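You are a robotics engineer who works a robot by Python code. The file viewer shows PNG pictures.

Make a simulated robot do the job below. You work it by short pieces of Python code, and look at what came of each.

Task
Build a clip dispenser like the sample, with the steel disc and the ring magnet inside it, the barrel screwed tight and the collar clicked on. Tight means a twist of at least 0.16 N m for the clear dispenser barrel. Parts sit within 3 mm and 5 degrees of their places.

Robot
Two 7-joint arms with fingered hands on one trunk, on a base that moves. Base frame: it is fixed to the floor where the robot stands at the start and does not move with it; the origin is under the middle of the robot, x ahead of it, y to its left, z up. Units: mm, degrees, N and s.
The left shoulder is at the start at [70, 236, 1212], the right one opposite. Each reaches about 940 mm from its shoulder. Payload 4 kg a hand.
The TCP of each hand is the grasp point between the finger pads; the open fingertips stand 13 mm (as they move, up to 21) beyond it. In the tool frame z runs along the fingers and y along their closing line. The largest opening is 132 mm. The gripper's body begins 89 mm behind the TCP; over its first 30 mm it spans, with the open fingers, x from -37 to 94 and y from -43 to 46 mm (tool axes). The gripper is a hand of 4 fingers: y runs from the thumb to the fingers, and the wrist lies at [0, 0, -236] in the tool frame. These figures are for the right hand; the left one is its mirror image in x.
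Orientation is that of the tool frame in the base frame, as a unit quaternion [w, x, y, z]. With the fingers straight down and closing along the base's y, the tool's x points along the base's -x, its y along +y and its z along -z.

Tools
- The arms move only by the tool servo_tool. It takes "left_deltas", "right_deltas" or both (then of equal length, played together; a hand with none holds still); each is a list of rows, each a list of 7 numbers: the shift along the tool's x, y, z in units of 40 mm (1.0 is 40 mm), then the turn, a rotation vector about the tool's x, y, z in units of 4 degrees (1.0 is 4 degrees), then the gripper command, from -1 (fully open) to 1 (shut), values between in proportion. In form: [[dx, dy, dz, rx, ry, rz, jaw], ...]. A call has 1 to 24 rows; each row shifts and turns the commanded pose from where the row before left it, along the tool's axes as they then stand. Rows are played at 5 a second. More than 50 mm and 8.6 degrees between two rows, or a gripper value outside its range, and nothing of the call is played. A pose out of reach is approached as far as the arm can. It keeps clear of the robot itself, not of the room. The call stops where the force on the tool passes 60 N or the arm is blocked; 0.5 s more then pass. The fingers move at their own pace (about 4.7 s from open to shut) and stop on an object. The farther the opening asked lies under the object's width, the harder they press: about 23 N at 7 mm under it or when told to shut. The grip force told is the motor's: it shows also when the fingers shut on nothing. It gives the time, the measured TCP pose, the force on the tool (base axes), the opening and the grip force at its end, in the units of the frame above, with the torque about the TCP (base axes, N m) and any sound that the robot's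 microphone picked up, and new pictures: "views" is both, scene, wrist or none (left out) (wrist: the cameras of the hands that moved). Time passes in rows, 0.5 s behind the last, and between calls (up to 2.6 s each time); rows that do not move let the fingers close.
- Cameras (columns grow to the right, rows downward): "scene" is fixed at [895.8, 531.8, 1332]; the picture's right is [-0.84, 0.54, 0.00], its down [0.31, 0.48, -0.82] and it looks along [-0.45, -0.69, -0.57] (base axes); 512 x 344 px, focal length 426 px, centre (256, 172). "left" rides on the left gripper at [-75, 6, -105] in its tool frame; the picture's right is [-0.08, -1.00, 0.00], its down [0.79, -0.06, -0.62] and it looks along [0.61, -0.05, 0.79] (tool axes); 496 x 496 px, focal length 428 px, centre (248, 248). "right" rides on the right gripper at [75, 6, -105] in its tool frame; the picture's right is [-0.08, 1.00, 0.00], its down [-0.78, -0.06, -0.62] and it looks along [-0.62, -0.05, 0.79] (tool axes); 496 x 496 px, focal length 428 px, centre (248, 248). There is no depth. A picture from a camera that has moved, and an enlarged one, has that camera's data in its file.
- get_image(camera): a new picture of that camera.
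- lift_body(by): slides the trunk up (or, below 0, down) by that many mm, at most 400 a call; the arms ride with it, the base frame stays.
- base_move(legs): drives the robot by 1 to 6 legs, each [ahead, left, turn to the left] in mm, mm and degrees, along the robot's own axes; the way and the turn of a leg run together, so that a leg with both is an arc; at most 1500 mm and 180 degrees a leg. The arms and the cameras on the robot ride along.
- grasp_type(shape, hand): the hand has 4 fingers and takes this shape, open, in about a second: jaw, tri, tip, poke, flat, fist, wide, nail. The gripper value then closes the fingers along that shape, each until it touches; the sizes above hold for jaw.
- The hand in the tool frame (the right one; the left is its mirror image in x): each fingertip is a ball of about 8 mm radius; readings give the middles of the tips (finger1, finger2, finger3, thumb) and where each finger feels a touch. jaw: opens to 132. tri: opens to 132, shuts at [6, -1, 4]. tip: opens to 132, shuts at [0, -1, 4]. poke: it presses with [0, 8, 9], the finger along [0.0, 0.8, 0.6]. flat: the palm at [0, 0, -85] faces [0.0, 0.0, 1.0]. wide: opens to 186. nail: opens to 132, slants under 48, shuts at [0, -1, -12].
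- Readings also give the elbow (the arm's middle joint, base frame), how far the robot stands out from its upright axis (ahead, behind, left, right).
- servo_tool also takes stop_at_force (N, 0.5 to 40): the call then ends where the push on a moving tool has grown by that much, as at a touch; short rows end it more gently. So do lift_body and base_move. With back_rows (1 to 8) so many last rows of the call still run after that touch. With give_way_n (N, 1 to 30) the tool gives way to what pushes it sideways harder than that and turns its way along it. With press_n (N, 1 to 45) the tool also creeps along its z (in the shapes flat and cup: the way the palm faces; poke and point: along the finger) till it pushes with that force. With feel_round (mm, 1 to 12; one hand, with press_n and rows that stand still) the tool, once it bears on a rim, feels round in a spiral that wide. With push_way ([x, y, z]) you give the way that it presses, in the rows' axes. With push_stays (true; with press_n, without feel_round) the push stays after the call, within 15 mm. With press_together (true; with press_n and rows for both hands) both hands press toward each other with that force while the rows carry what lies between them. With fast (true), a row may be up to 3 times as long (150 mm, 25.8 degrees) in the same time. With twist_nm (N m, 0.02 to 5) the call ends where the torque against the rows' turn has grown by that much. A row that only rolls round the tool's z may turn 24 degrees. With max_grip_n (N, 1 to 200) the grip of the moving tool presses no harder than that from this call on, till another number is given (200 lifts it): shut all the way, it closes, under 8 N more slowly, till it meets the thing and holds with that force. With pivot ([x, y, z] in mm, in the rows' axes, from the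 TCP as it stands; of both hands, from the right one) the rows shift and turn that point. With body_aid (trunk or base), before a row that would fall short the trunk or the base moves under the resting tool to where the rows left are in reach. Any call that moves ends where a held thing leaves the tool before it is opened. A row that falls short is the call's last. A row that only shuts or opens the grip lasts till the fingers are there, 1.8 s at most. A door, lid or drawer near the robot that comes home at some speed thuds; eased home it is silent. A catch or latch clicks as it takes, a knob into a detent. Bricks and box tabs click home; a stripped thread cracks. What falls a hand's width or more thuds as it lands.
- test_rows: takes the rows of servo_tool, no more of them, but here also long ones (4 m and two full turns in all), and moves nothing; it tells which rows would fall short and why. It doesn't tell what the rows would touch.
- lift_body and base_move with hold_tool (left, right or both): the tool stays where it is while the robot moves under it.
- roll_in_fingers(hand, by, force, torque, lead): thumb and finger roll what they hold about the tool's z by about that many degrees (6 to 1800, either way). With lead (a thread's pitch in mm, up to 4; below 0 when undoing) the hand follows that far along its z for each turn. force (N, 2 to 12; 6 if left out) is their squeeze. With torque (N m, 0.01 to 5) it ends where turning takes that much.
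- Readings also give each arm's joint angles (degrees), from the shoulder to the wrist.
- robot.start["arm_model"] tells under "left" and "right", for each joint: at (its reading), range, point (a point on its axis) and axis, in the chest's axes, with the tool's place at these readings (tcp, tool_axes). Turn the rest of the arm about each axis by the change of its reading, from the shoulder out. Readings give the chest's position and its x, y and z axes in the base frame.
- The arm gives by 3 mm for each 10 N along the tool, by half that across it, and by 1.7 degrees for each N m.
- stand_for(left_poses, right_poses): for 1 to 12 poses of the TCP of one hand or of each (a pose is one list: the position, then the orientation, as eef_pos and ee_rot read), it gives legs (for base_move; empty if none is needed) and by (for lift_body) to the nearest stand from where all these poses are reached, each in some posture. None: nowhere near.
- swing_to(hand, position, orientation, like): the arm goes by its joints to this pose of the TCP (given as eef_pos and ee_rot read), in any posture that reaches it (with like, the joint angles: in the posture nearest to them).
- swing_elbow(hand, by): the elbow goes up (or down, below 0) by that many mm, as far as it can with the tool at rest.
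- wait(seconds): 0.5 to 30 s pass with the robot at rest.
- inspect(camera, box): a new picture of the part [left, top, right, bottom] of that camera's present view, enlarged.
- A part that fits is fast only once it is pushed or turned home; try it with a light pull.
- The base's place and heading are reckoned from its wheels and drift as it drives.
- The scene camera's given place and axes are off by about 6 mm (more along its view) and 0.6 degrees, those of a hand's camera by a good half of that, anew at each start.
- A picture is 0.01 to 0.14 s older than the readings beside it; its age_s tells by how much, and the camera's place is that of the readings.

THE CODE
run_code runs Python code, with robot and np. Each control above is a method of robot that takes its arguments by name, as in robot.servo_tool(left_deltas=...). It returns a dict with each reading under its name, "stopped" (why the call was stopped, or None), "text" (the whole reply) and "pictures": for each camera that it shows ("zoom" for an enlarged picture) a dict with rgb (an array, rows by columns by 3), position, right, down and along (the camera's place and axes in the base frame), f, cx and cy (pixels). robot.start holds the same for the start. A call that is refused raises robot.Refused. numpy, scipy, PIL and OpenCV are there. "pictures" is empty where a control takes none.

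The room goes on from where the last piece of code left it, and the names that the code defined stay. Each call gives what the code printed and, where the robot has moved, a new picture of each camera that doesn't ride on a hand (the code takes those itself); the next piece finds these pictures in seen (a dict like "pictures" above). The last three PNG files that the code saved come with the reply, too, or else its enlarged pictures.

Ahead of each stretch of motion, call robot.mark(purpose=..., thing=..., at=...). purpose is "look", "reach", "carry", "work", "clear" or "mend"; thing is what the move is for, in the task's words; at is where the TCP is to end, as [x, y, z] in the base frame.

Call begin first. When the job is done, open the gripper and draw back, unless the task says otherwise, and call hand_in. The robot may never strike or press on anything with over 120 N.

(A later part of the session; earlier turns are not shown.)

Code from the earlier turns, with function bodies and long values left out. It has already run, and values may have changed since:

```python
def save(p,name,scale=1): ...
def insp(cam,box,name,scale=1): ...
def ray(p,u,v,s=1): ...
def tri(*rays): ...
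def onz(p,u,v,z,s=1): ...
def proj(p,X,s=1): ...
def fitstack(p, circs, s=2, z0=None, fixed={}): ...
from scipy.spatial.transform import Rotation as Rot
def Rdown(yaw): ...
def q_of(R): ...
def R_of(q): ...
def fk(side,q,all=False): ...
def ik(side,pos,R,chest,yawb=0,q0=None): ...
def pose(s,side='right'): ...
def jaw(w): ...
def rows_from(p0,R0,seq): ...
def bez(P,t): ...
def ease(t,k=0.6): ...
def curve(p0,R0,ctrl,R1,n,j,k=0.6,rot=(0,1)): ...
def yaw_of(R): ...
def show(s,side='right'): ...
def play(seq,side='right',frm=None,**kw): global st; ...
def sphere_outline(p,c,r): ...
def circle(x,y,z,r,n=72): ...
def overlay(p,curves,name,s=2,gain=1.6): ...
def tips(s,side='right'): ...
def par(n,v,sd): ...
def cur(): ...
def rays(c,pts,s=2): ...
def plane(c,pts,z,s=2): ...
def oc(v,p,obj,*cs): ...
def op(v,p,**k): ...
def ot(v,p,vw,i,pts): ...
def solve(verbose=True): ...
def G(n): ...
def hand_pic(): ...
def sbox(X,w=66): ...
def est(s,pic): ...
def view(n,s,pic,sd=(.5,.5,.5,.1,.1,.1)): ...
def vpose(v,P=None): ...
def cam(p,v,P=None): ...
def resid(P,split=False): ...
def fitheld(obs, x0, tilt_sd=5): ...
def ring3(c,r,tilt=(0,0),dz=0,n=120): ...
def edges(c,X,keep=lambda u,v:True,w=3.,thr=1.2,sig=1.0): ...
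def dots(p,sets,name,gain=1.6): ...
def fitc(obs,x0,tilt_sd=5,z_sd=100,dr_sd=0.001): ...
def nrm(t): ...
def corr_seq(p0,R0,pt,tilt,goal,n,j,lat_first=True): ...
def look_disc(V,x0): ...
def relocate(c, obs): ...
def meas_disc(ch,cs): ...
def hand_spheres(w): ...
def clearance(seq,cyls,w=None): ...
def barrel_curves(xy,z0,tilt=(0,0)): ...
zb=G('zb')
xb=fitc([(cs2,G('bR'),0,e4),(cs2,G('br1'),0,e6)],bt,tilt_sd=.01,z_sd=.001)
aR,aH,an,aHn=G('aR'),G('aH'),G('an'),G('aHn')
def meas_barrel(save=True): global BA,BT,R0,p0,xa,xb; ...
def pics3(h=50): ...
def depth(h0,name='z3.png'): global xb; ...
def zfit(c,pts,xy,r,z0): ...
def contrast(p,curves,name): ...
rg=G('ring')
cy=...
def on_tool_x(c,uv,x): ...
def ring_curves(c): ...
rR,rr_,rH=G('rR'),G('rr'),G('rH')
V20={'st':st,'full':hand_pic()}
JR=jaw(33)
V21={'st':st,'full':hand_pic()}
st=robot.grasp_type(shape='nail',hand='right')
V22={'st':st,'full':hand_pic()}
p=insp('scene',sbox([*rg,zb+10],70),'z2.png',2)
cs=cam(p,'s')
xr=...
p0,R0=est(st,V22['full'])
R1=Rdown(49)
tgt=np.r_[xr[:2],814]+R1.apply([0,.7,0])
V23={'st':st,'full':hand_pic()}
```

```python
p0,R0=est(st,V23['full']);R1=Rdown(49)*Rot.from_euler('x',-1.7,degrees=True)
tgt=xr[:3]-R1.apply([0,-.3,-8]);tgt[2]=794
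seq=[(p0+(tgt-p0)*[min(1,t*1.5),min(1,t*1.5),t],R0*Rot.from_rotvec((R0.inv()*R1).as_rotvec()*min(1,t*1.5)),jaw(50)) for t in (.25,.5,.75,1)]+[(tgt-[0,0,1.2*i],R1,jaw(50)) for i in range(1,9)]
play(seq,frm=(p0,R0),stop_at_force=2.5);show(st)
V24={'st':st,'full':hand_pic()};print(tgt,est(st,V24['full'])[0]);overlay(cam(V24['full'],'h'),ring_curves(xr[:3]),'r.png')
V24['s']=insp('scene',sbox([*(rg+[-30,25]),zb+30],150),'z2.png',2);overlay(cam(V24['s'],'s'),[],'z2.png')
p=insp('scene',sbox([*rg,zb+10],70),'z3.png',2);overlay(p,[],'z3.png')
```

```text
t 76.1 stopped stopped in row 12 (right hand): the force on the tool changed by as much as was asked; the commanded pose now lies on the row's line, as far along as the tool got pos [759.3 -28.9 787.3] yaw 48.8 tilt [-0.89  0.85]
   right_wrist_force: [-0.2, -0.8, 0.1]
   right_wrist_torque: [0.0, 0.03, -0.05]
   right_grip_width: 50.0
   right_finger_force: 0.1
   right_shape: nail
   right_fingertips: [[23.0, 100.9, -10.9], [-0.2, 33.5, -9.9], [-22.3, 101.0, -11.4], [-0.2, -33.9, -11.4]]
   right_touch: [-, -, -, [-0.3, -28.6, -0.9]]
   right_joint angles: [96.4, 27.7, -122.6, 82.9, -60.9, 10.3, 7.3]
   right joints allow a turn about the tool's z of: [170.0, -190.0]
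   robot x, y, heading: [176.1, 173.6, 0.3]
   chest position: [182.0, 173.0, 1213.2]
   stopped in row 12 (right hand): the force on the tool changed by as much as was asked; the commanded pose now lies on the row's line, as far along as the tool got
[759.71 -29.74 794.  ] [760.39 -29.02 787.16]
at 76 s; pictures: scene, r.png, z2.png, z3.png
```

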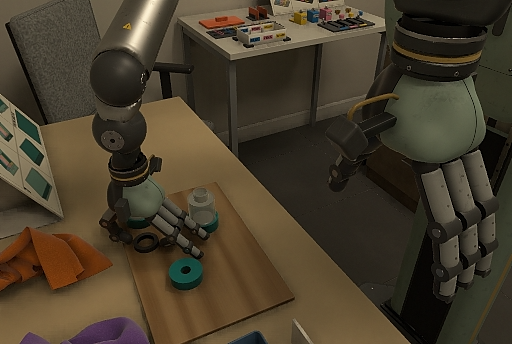

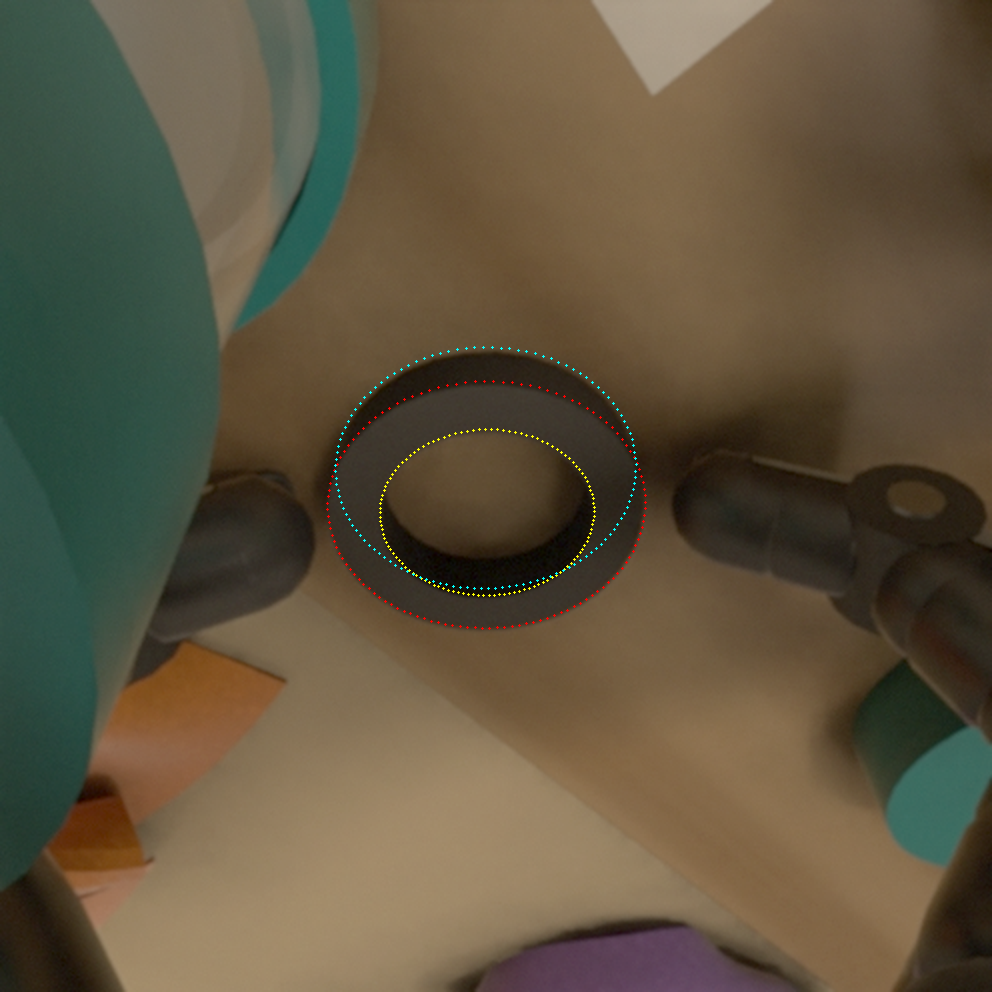

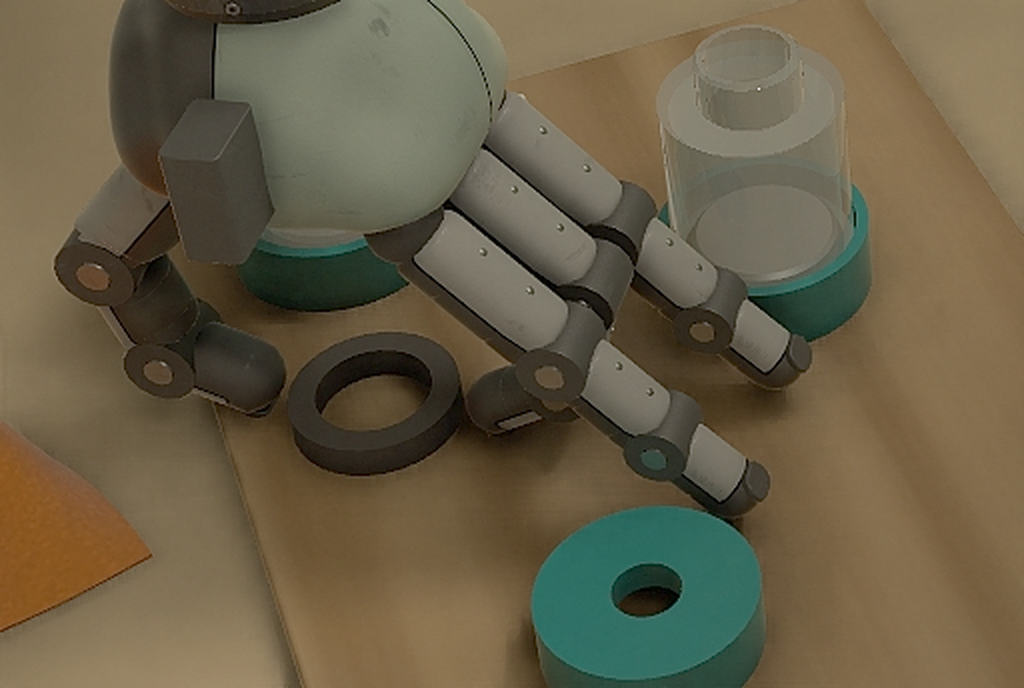

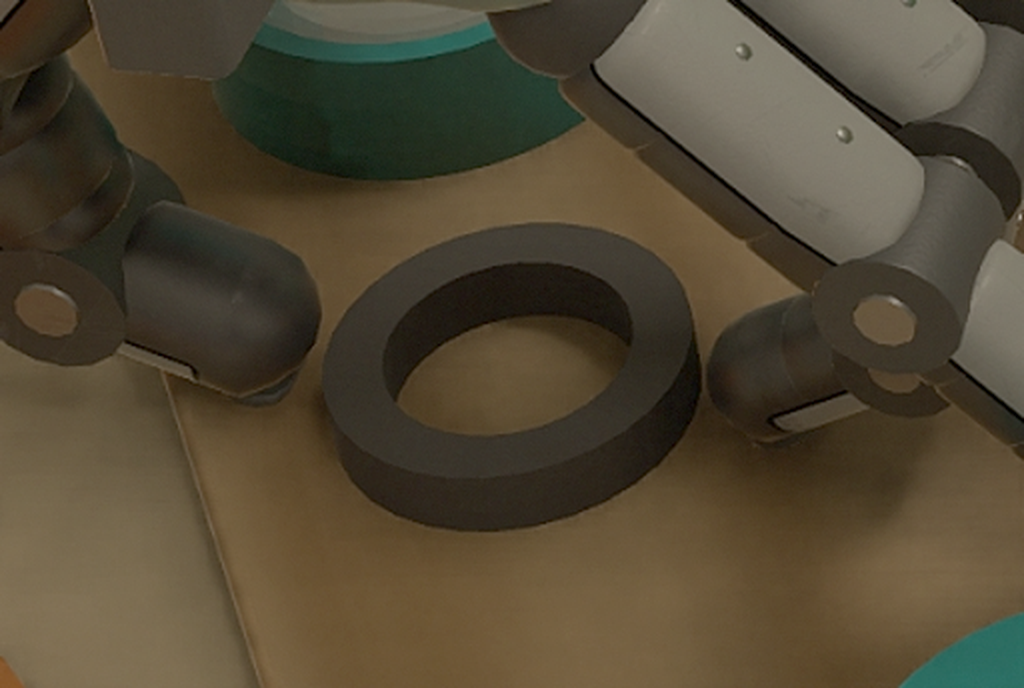

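```python
st=robot.servo_tool(right_deltas=[[0,0,0,0,0,0,1]]*4,max_grip_n=6,press_n=3);show(st)
V25={'st':st,'full':hand_pic()};print(est(st,V25['full'])[0])
V25['h']=insp('right',[120,130,370,380],'z1.png',2);overlay(V25['h'],[],'z1.png',gain=2)
V25['s']=insp('scene',sbox([*rg,zb+10],70),'z2.png',2);overlay(V25['s'],[],'z2.png',gain=2)
```

```text
t 78.2 stopped None pos [757.9 -26.4 787.2] yaw 49.0 tilt [-1.74  1.6 ]
   right_wrist_force: [-2.7, 2.3, 5.4]
   right_mean force: [-1.44, 1.14, 4.44]
   right_wrist_torque: [0.32, 0.37, 0.05]
   right_grip_width: 37.8
   right_finger_force: 6.0
   right_shape: nail
   right_fingertips: [[23.6, 90.9, -2.5], [-0.1, 25.7, -11.0], [-23.5, 90.7, -3.1], [0.1, -29.0, -13.3]]
   right_touch: [[23.4, 89.3, 2.8], [-0.1, 20.5, -8.4], [-23.6, 90.0, 2.7], [0.6, -21.9, -9.5]]
   right_joint angles: [96.1, 27.6, -122.4, 82.2, -60.8, 11.4, 6.6]
   right joints allow a turn about the tool's z of: [170.0, -190.0]
   robot x, y, heading: [176.0, 173.6, 0.3]
   chest position: [181.4, 172.0, 1213.5]
[758.04 -26.68 787.19]
at 78 s; pictures: scene, z1.png, z2.png
```

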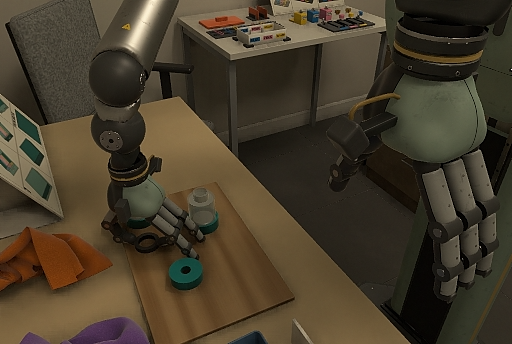

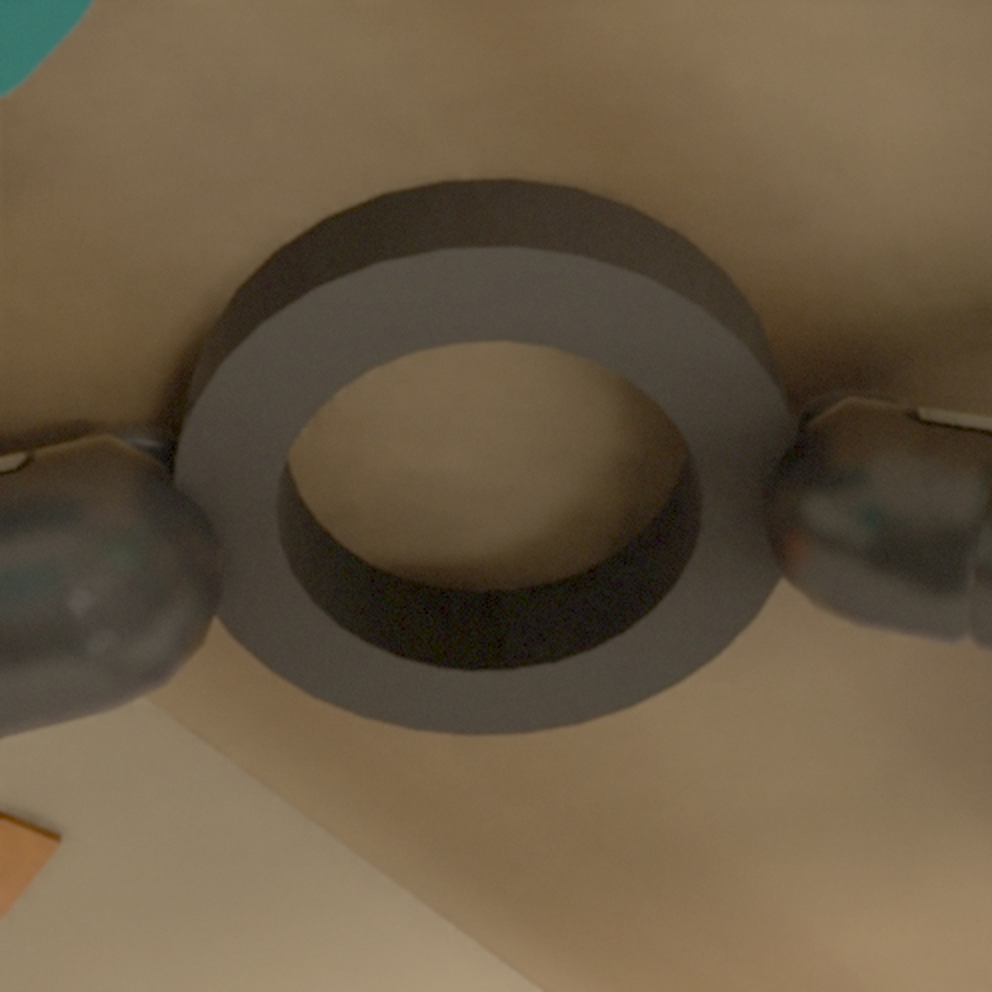

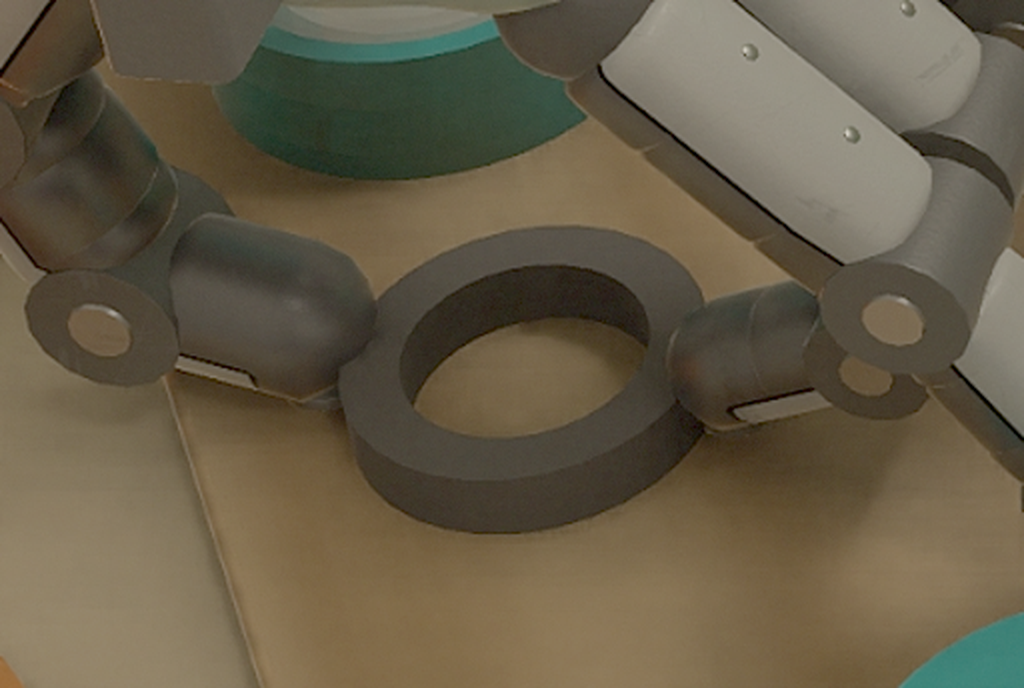

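```python
p0,R0=est(st,V25['full'])
robot.mark(purpose='carry',thing='ring magnet',at=[float(xb[0]),float(xb[1]),853])
play([(p0+[0,0,z],R0,1) for z in (0,4,11,19)],frm=(p0,R0),max_grip_n=8);show(st)
V26={'st':st,'full':hand_pic()};print(est(st,V26['full'])[0])
V26['h']=insp('right',[120,130,370,380],'z1.png',2);overlay(V26['h'],[],'z1.png',gain=2)
V26['s']=insp('scene',sbox([*rg,zb+22],70),'z2.png',2);overlay(V26['s'],[],'z2.png',gain=2)
```

```text
t 79.4 stopped None pos [760.3 -29.1 805. ] yaw 48.8 tilt [-1.15  0.86]
   right_wrist_force: [-0.4, 0.3, 0.0]
   right_wrist_torque: [0.04, -0.04, -0.01]
   right_grip_width: 36.8
   right_finger_force: 5.2
   right_shape: nail
   right_fingertips: [[22.8, 85.5, 0.5], [0.0, 26.9, -10.7], [-23.0, 85.8, -0.2], [0.8, -27.7, -12.2]]
   right_touch: [-, [0.3, 20.8, -7.4], -, [-0.4, -21.1, -9.4]]
   right_joint angles: [98.0, 28.4, -121.7, 84.1, -62.5, 11.1, 7.5]
   right joints allow a turn about the tool's z of: [170.0, -190.0]
   robot x, y, heading: [176.1, 173.5, 0.3]
   chest position: [182.8, 171.9, 1213.1]
[760.68 -29.11 804.47]
at 79 s; pictures: scene, z1.png, z2.png
```

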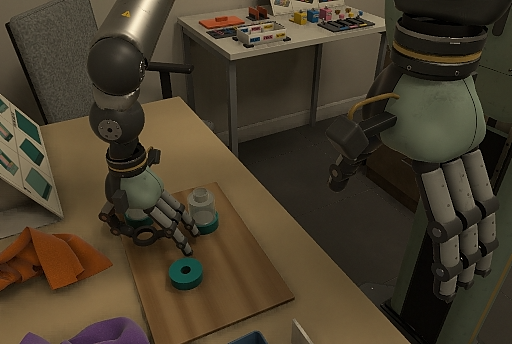

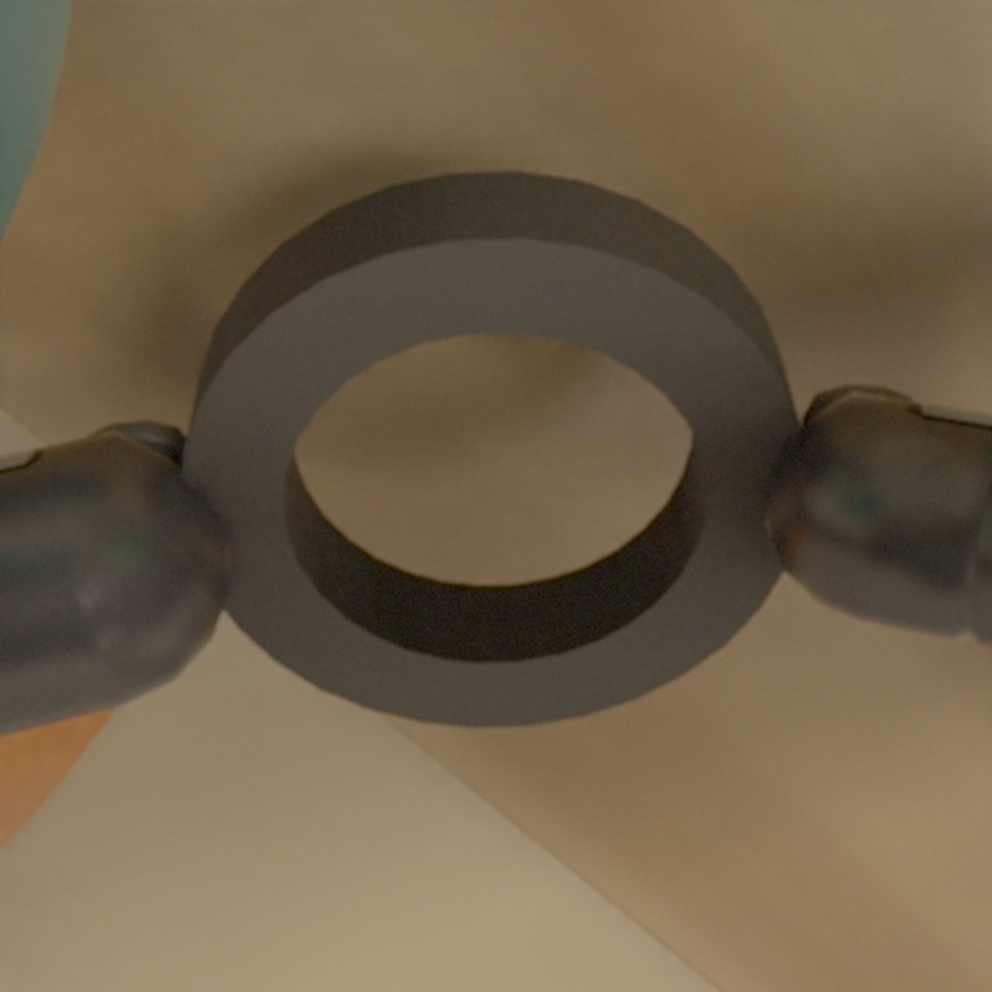

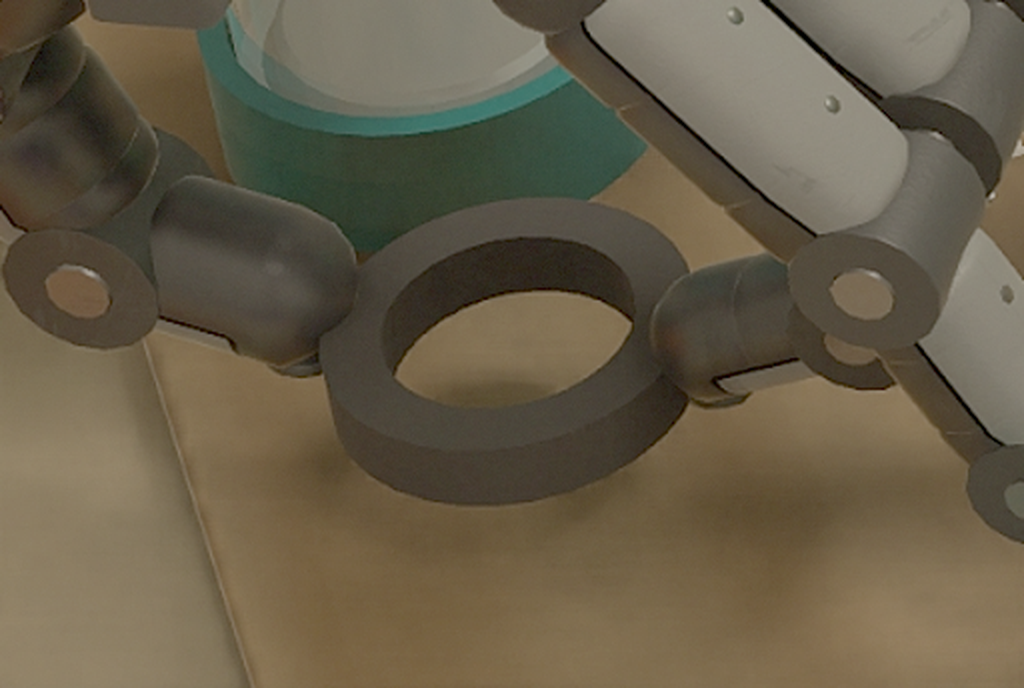

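```python
def ring_in_tool(V):
    ch=cam(V['h'],'h');p0,R0=est(st,V['full'])
    x=fitc([(ch,rR,0,[(505,238),(495,727),(230,358),(770,365),(250,642),(740,634)]),(ch,rr_,0,[(500,333),(285,510),(497,661),(707,505)])],p0+[0,0,8])
    for w in (5,3): x=fitc([(ch,rR,0,edges(ch,ring3(x[:3],rR,x[3:5]),lambda u,v:v<400 or v>620,w=w)),(ch,rr_,0,edges(ch,ring3(x[:3],rr_,x[3:5]),w=w)),(ch,rR,-rH,edges(ch,ring3(x[:3],rR,x[3:5],-rH),lambda u,v:v<330,w=w))],x)
    T=R0.inv().apply(x[:3]-p0);A=R0.inv().apply(nrm(x[3:5]));print('ring top in tool',T,'axis',np.degrees(A));return T,A
RT,RA=ring_in_tool(V26)
st=robot.wait(seconds=1.0);show(st)
V27={'st':st,'full':hand_pic()};V27['h']=insp('right',[120,130,370,380],'z1.png',2);overlay(V27['h'],[],'z1.png',gain=2)
RT,RA=ring_in_tool(V27)
```

```text
fit [760.38 -29.71 814.12   0.06  -0.37  -0.  ] median res 0.06 14
fit [760.3  -29.84 814.36  -0.17   0.03   0.  ] median res 0.04 242
fit [760.31 -29.84 814.36  -0.16   0.03   0.  ] median res 0.04 242
ring top in tool [ 0.8   0.07 -9.89] axis [  0.12   1.7  -57.27]
t 80.4 stopped None pos [760.6 -29.  805. ] yaw 48.8 tilt [-1.15  0.86]
   right_wrist_force: [-0.1, 0.6, -0.6]
   right_mean force: [-0.1, 0.2, 0.0]
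   right_wrist_torque: [0.0, -0.03, -0.01]
   right_grip_width: 36.8
   right_finger_force: 5.0
   right_shape: nail
   right_fingertips: [[23.8, 87.7, -1.1], [0.0, 26.9, -10.7], [-23.0, 88.2, -1.0], [0.8, -27.7, -12.2]]
   right_touch: [-, [-0.1, 20.7, -7.7], -, [-0.1, -21.4, -10.1]]
   right_joint angles: [98.0, 28.4, -121.7, 84.1, -62.5, 11.0, 7.5]
   robot x, y, heading: [176.1, 173.6, 0.3]
   chest position: [182.9, 171.8, 1213.1]
fit [760.64 -29.61 814.07   0.05  -0.37  -0.  ] median res 0.06 14
fit [760.56 -29.75 814.31  -0.19   0.03   0.  ] median res 0.04 244
fit [760.56 -29.75 814.31  -0.18   0.03   0.  ] median res 0.04 243
ring top in tool [ 0.81  0.06 -9.9 ] axis [  0.13   1.71 -57.27]
at 80 s; pictures: scene, z1.png
```

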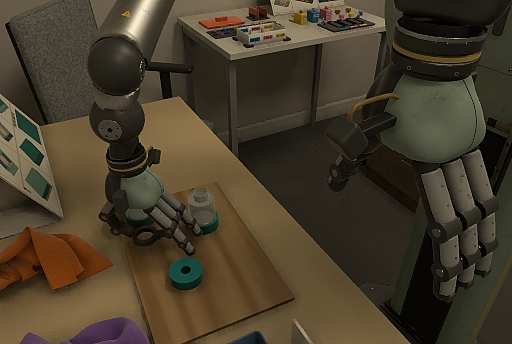

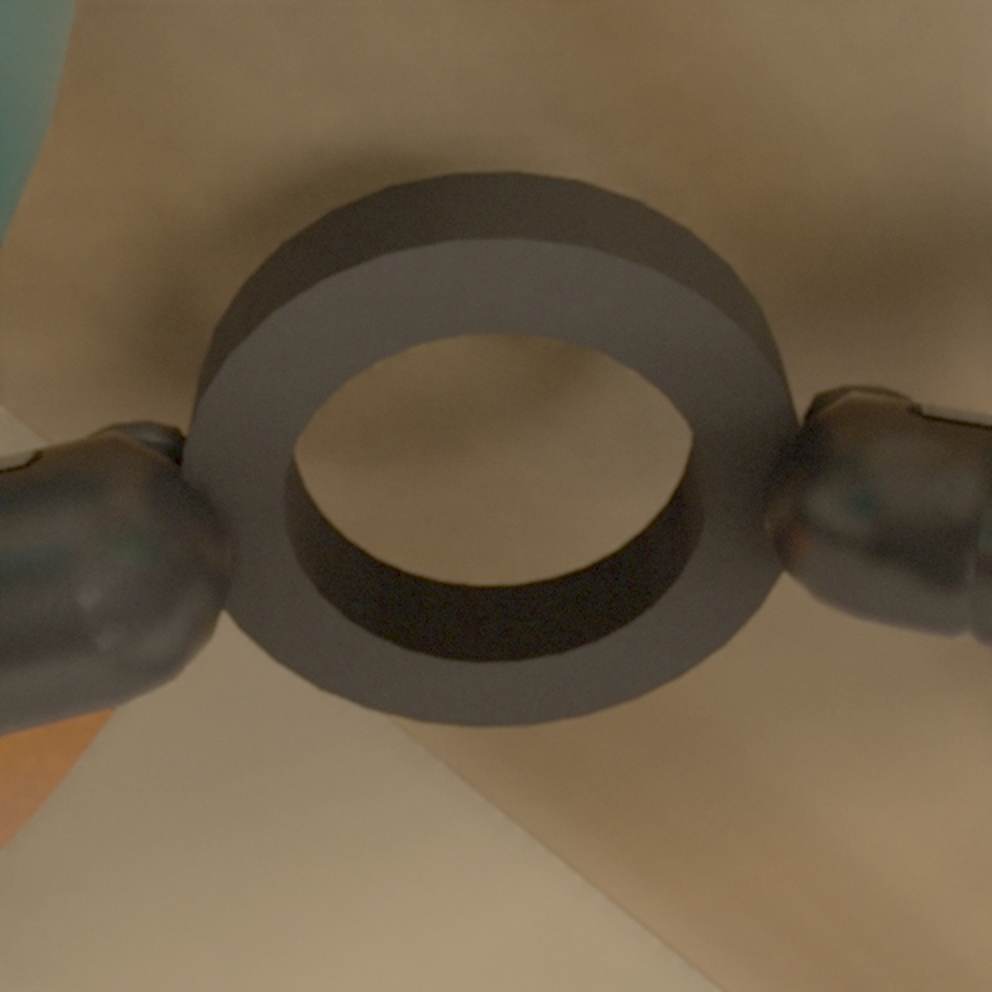

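```python
p0,R0=est(st,V27['full']);R1=Rot.from_euler('z',11,degrees=True)*R0
hS=44.15;neck=xb[:3]+[0,0,hS+aHn-aH];print(neck)
tgt=neck+[0,0,3+rH]-R1.apply(RT)
seq=curve(p0,R0,[p0+[0,0,90],p0+[5,0,125],tgt+[0,0,35],tgt],R1,18,1,k=.85,rot=(.5,1))
H=np.array([[23,88,-1,9],[23,72,-25,11],[-23,88,-1,9],[0,27,-11,11],[0,52,-22,12],[0,-28,-12,11],[0,-52,-24,14],[0,-60,-55,15]]+[[18*np.cos(t),18*np.sin(t),-5.5,6] for t in np.linspace(0,6.28,16)])
_hs=hand_spheres;hand_spheres=lambda w:H
cl=clearance(seq,cy);hand_spheres=_hs
for k,v in cl.items(): print(k,v)
assert min(cl['sample'])>8 and min(cl['barrel'])>7 and min(cl['neck'][:-2])>6
play(seq,frm=(p0,R0));show(st)
V28={'st':st,'full':hand_pic()};print(tgt,est(st,V28['full'])[0])
V28['h']=insp('right',[120,130,370,380],'z1.png',2);RT,RA=ring_in_tool(V28)
V28['h2']=insp('right',[110,60,390,340],'z1.png',2);overlay(V28['h2'],[],'z1.png',gain=1.8)
V28['s']=insp('scene',sbox(neck,70),'z2.png',2);overlay(V28['s'],[],'z2.png',gain=1.8)
```

```text
[650.58 -22.4  866.1 ]
sample [23, 23, 23, 23, 23, 23, 24, 30, 38, 42, 43, 41, 39, 38, 37, 37, 35, 35]
sbase [21, 23, 27, 34, 44, 56, 70, 83, 93, 98, 99, 99, 97, 94, 90, 85, 81, 78]
barrel [10, 10, 11, 10, 10, 12, 21, 33, 42, 46, 48, 47, 42, 36, 30, 23, 17, 14]
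neck [21, 21, 22, 21, 21, 21, 21, 27, 33, 38, 41, 35, 29, 23, 17, 10, 5, 2]
base [7, 9, 14, 23, 34, 47, 61, 75, 85, 89, 90, 89, 86, 80, 74, 67, 61, 58]
collar [4, 7, 14, 23, 35, 49, 64, 79, 91, 100, 107, 113, 112, 111, 108, 106, 103, 101]
t 84.3 stopped None pos [649.1 -21.5 868.1] yaw 60.0 tilt [-1.32  0.69]
   right_wrist_force: [0.5, 0.6, -0.2]
   right_wrist_torque: [0.03, 0.01, 0.0]
   right_grip_width: 36.8
   right_finger_force: 5.2
   right_shape: nail
   right_fingertips: [[23.8, 87.7, -1.1], [0.0, 26.9, -10.7], [-23.0, 88.2, -1.0], [0.8, -27.7, -12.2]]
   right_touch: [-, [0.7, 21.6, -8.6], -, [-0.5, -21.5, -10.5]]
   right_joint angles: [107.3, 39.0, -118.8, 114.0, -68.1, 6.5, 13.0]
   right joints allow a turn about the tool's z of: [160.0, -190.0]
   robot x, y, heading: [176.1, 173.6, 0.3]
   chest position: [182.4, 171.6, 1213.0]
[650.81 -21.6  867.93] [649.87 -21.31 867.51]
fit [649.69 -21.95 877.17   0.12  -0.34  -0.  ] median res 0.06 14
fit [649.69 -22.   877.26  -0.44  -0.1    0.  ] median res 0.05 244
fit [649.7  -22.   877.25  -0.44  -0.11   0.  ] median res 0.04 243
ring top in tool [ 0.69  0.07 -9.74] axis [  0.35   1.87 -57.26]
at 84 s; pictures: scene, z1.png, z2.png
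```

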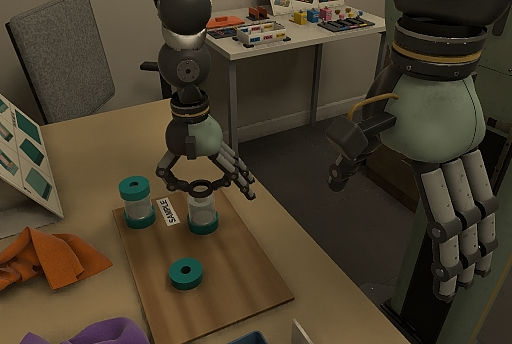

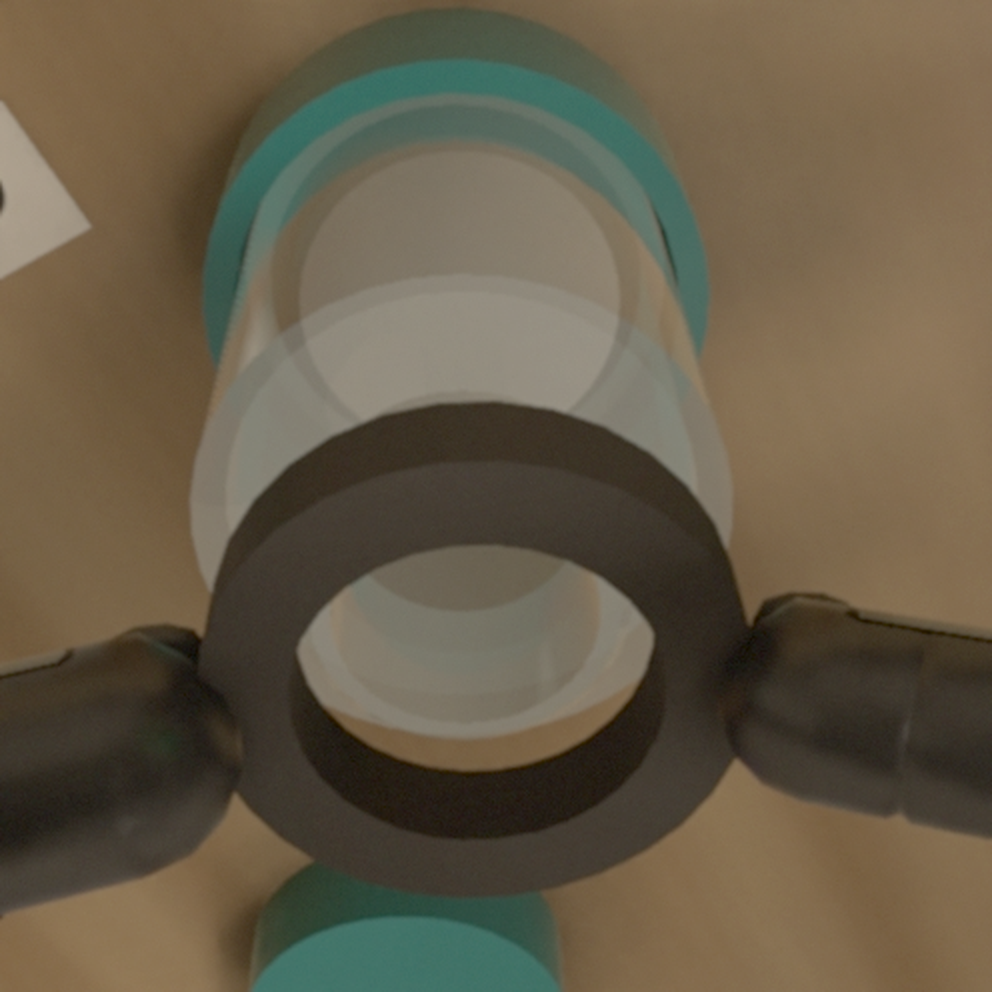

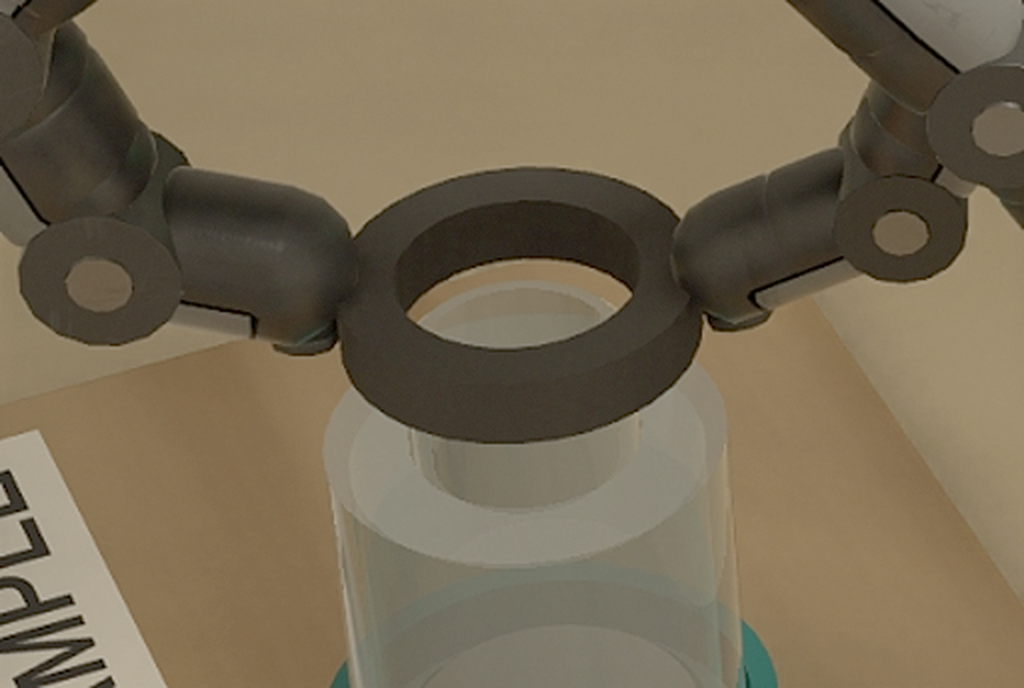

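```python
def meas_ring(V):
    global p0,R0
    ch=cam(V['h2'],'h');cs=cam(V['s'],'s');sh=xb[:3]+[0,0,hS];tt=np.zeros(3)
    for w in (7,3):
        vc=proj(ch,xb[:3],2)[0,1];v2=proj(ch,sh,2)[0,1]
        e3=edges(ch,ring3(xb[:3],G('bR')),lambda u,v:v<vc,w=w);e5=edges(ch,ring3(sh,aR),lambda u,v:v<v2+20,w=w)
        ch,t=relocate(ch,[(xb[:3],G('bR'),e3),(sh,aR,e5)]);tt+=t
    p0,R0=est(st,V['full']);p0=p0+tt;x=np.r_[p0+R0.apply(RT),np.degrees(R0.apply(RA)[:2])]
    for w in (5,2.5):
        uc=proj(cs,x[:3],2)[0,0];uh=proj(ch,x[:3],2)[0,0]
        o=[(ch,rR,0,edges(ch,ring3(x[:3],rR,x[3:5]),lambda u,v:abs(u-uh)<220,w=w)),(ch,rr_,0,edges(ch,ring3(x[:3],rr_,x[3:5]),w=w)),(cs,rR,0,edges(cs,ring3(x[:3],rR,x[3:5]),lambda u,v:abs(u-uc)<150,w=w)),(cs,rr_,0,edges(cs,ring3(x[:3],rr_,x[3:5]),w=w))]
        x=fitc(o,x)
    g=edges(cs,ring3(sh,aR),lambda u,v:v>proj(cs,sh,2)[0,1]-30,w=3);xs=fitc([(cs,aR,0,g),(ch,aR,0,e5)],sh,tilt_sd=.01)
    print('ring top - shoulder',x[:3]-xs[:3],'tilt',x[3:5]);dots(ch,[e3,e5,o[0][3],o[1][3]],'z1.png');dots(cs,[o[2][3],o[3][3],g],'z2.png');return x,xs
xq,xs=meas_ring(V28)
```

```text
cam shift [0.19 0.2  0.55] res 0.07
cam shift [-0.   -0.    0.01] res 0.06
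fit [649.91 -21.88 877.89  -0.2   -0.09   0.  ] median res 0.05 362
fit [649.91 -21.88 877.89  -0.2   -0.09   0.  ] median res 0.05 360
fit [650.55 -22.29 852.82   0.    -0.    -0.  ] median res 0.09 130
ring top - shoulder [-0.64  0.42 25.07] tilt [-0.2  -0.09]
at 84 s; pictures: z1.png, z2.png
```

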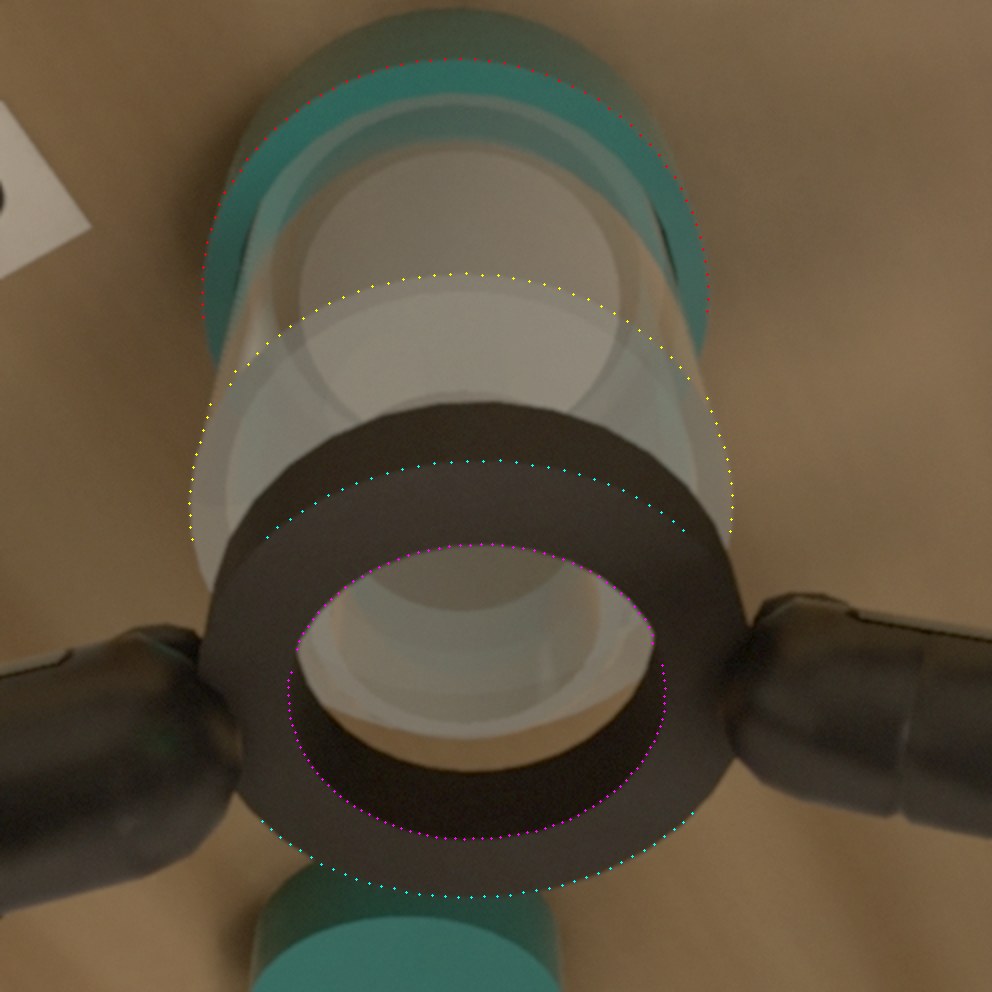

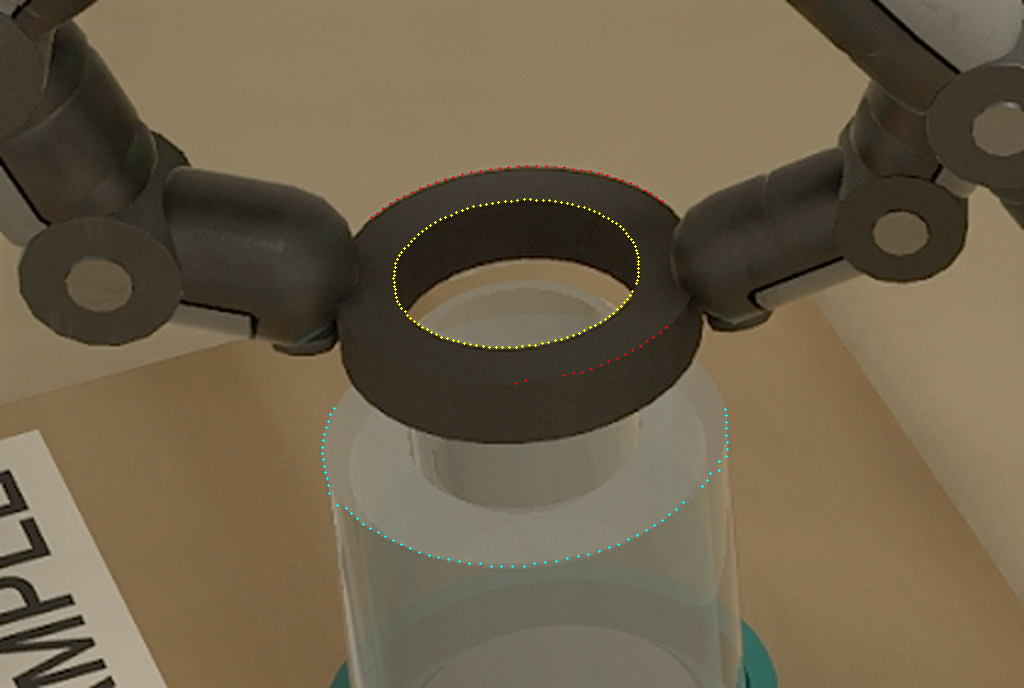

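```python
seq=[(p0+[.64,-.42,-z],R0,1) for z in (1,2,3,4.2,6,8.5,11,13.5,15,15.8)]
play(seq,frm=(p0,R0),stop_at_force=2.5);show(st)
V29={'st':st,'full':hand_pic()}
V29['h2']=insp('right',[110,60,390,340],'z1.png',2);V29['s']=insp('scene',sbox(neck-[0,0,8],70),'z2.png',2)
xq,xs=meas_ring(V29)
```

```text
t 86.7 stopped None pos [650.1 -21.4 852.6] yaw 59.9 tilt [-1.38  0.79]
   right_wrist_force: [-0.4, -0.2, 0.1]
   right_wrist_torque: [-0.03, 0.01, 0.0]
   right_grip_width: 36.8
   right_finger_force: 5.2
   right_shape: nail
   right_fingertips: [[23.8, 87.7, -1.1], [0.0, 26.9, -10.7], [-23.0, 88.2, -1.0], [0.8, -27.7, -12.2]]
   right_touch: [-, [-0.1, 21.6, -8.2], -, [-0.2, -21.2, -10.1]]
   right_joint angles: [105.3, 38.6, -119.4, 113.0, -66.9, 4.8, 12.4]
   right joints allow a turn about the tool's z of: [160.0, -190.0]
   robot x, y, heading: [176.1, 173.6, 0.3]
   chest position: [182.5, 171.6, 1213.0]
cam shift [ 0.31 -0.33  0.25] res 0.05
cam shift [-0.   -0.01  0.03] res 0.05
fit [650.09 -22.26 861.92  -0.24  -0.07   0.  ] median res 0.06 315
fit [650.09 -22.26 861.92  -0.23  -0.07   0.  ] median res 0.05 297
fit [650.57 -22.32 852.78   0.     0.    -0.  ] median res 0.08 117
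ring top - shoulder [-0.49  0.06  9.14] tilt [-0.23 -0.07]
at 87 s; pictures: scene, z1.png, z2.png
```

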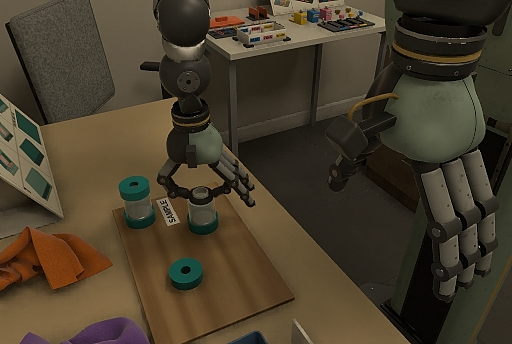

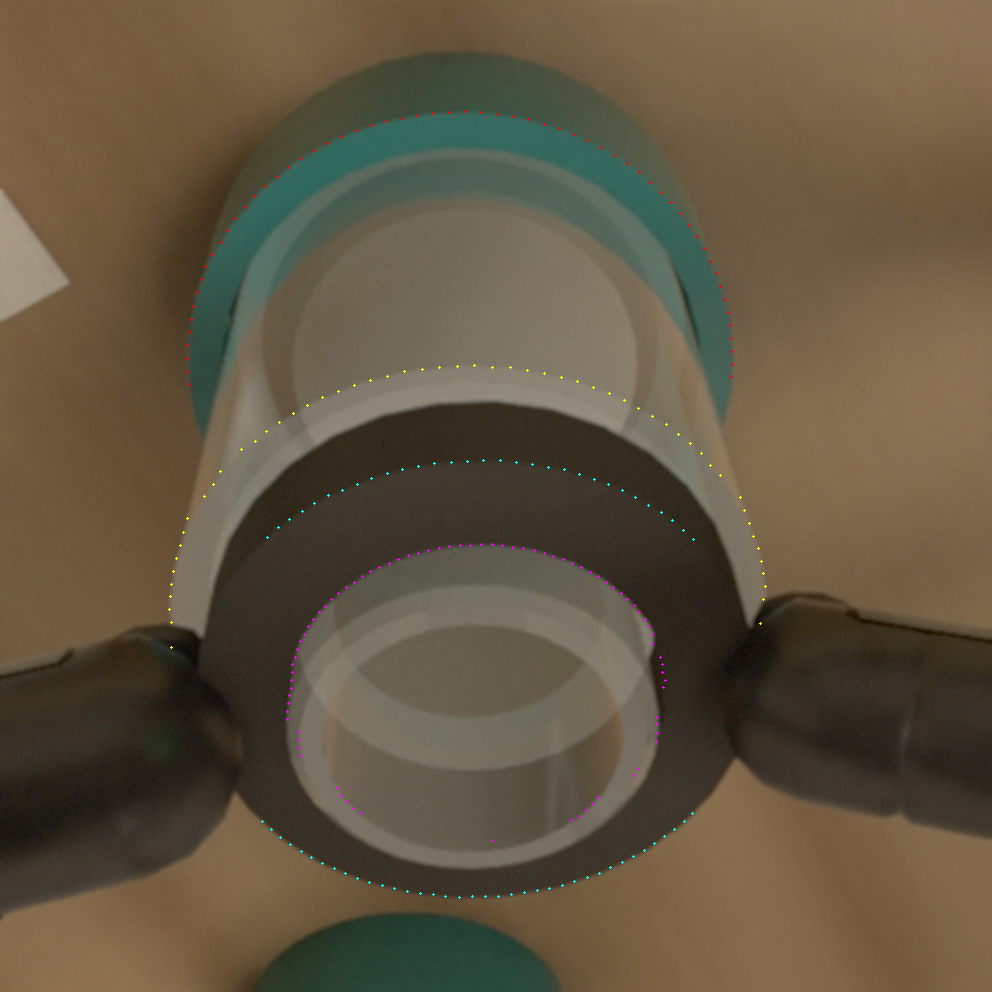

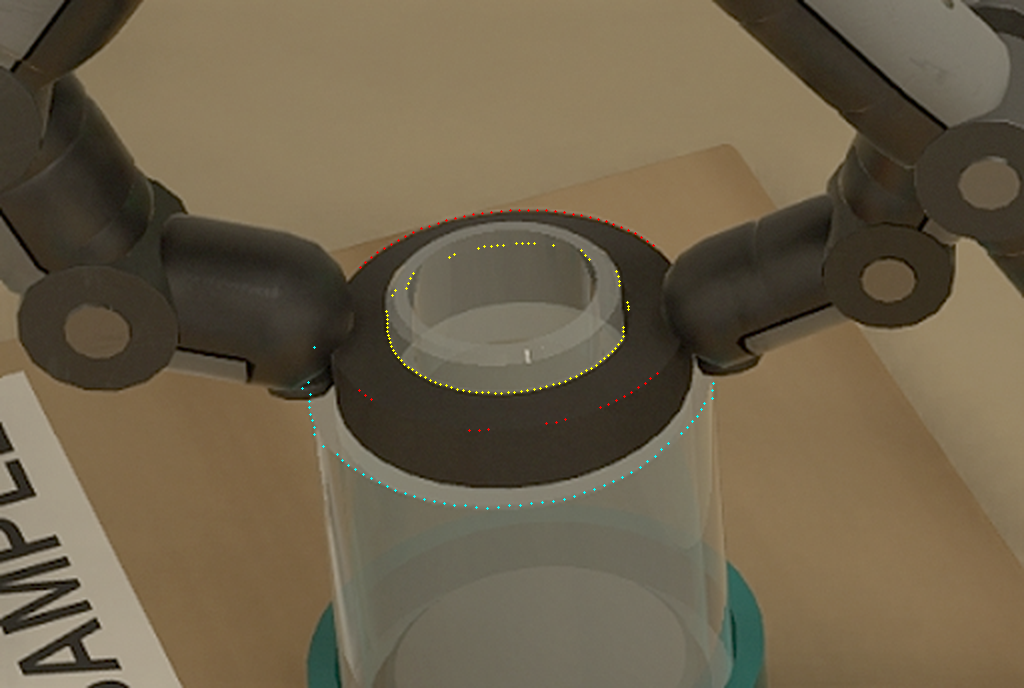

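```python
cR,cH,cr=G('cR'),G('cH'),G('cr')
def meas_collar(x0,name='z3.png',**kw):
    p=insp('scene',sbox(x0[:3]-[0,0,5],70),name,2);cs=cam(p,'s');x=np.r_[x0[:3],0,0]
    for w in (7,3):
        E=[edges(cs,ring3(x[:3],cR,x[3:5]),w=w),edges(cs,ring3(x[:3],cr,x[3:5]),w=w)]
        x=fitc([(cs,cR,0,E[0]),(cs,cr,0,E[1])],x,**kw)
    dots(cs,E,name);return x
xc=meas_collar(np.r_[G('collar'),zb+cH],tilt_sd=.01,z_sd=.001)
up=p0+[0,3,36]
robot.mark(purpose='clear',thing='ring magnet',at=[float(v) for v in up])
st=robot.servo_tool(right_deltas=[[0,0,0,0,0,0,jaw(53)]]);print(st['right_fingertips'],st['stopped'])
assert st['right_grip_width']>49
play(curve(p0,R0,[p0+[0,0,30],up],R0,4,jaw(60)),frm=(p0,R0));print(st['stopped'])
R1=Rdown(66)*Rot.from_euler('x',-1,degrees=True);tgt=np.r_[xc[:2],824.]-Rdown(66).apply([0,.5,0])
robot.mark(purpose='reach',thing='collar',at=[float(tgt[0]),float(tgt[1]),805])
st=robot.grasp_type(shape='jaw',hand='right')
p0,R0=est(st,hand_pic())
seq=curve(p0,R0,[[tgt[0],tgt[1],900],tgt],R1,13,jaw(67),k=.7)
cy['ring']=(xb[:2],22,73)
cl=clearance([(p,R,jaw(max(67,132-5.6*i))) for i,(p,R,j) in enumerate(seq)],cy)
for k,v in cl.items(): print(k,v)
assert min(min(v) for v in cl.values())>7
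play(seq,frm=(p0,R0));show(st)
V30={'st':st,'full':hand_pic()};print(tgt,est(st,V30['full'])[0])
overlay(cam(V30['full'],'h'),[ring3(xc[:3],cR),ring3(xc[:3],cr)],'r.png')
xc=meas_collar(xc,tilt_sd=.01,z_sd=.001)
```

```text
fit [732.22  78.05 805.93   0.     0.    -0.  ] median res 0.03 244
fit [732.22  78.05 805.93   0.     0.    -0.  ] median res 0.03 244
[[23.0, 101.6, -10.8], [-0.9, 34.8, -6.8], [-23.2, 100.0, -9.9], [0.0, -34.9, -9.8]] None
None
sample [19, 24, 32, 43, 55, 69, 83, 96, 106, 100, 93, 87, 84]
sbase [69, 72, 77, 83, 91, 99, 108, 116, 121, 123, 123, 122, 122]
barrel [47, 48, 44, 42, 41, 44, 49, 55, 61, 66, 67, 67, 64]
neck [52, 52, 47, 44, 44, 48, 55, 64, 72, 77, 69, 61, 57]
base [76, 77, 77, 76, 75, 75, 75, 75, 74, 71, 69, 67, 65]
collar [119, 112, 104, 95, 86, 77, 68, 58, 47, 35, 24, 16, 11]
ring [46, 46, 41, 39, 39, 42, 48, 56, 64, 69, 69, 62, 57]
t 93.3 stopped None pos [731.8  78.3 824.4] yaw 66.0 tilt [-0.85  0.26]
   right_wrist_force: [-0.7, -0.2, 0.0]
   right_wrist_torque: [0.0, 0.02, 0.0]
   right_grip_width: 67.7
   right_finger_force: 0.0
   right_shape: jaw
   right_fingertips: [[22.7, 41.7, 5.4], [0.0, 41.6, 4.5], [-22.2, 40.7, 4.8], [0.0, -43.3, 3.9]]
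   right_joint angles: [99.2, 17.6, -118.3, 87.9, -64.9, 10.6, 4.5]
   right joints allow a turn about the tool's z of: [170.0, -190.0]
   robot x, y, heading: [176.1, 173.6, 0.3]
   chest position: [182.9, 172.3, 1212.6]
[732.68  77.85 824.  ] [732.23  77.95 823.83]
fit [732.22  78.05 805.93   0.     0.    -0.  ] median res 0.03 244
fit [732.22  78.05 805.93   0.     0.    -0.  ] median res 0.03 244
at 93 s; pictures: scene, r.png, z3.png
```

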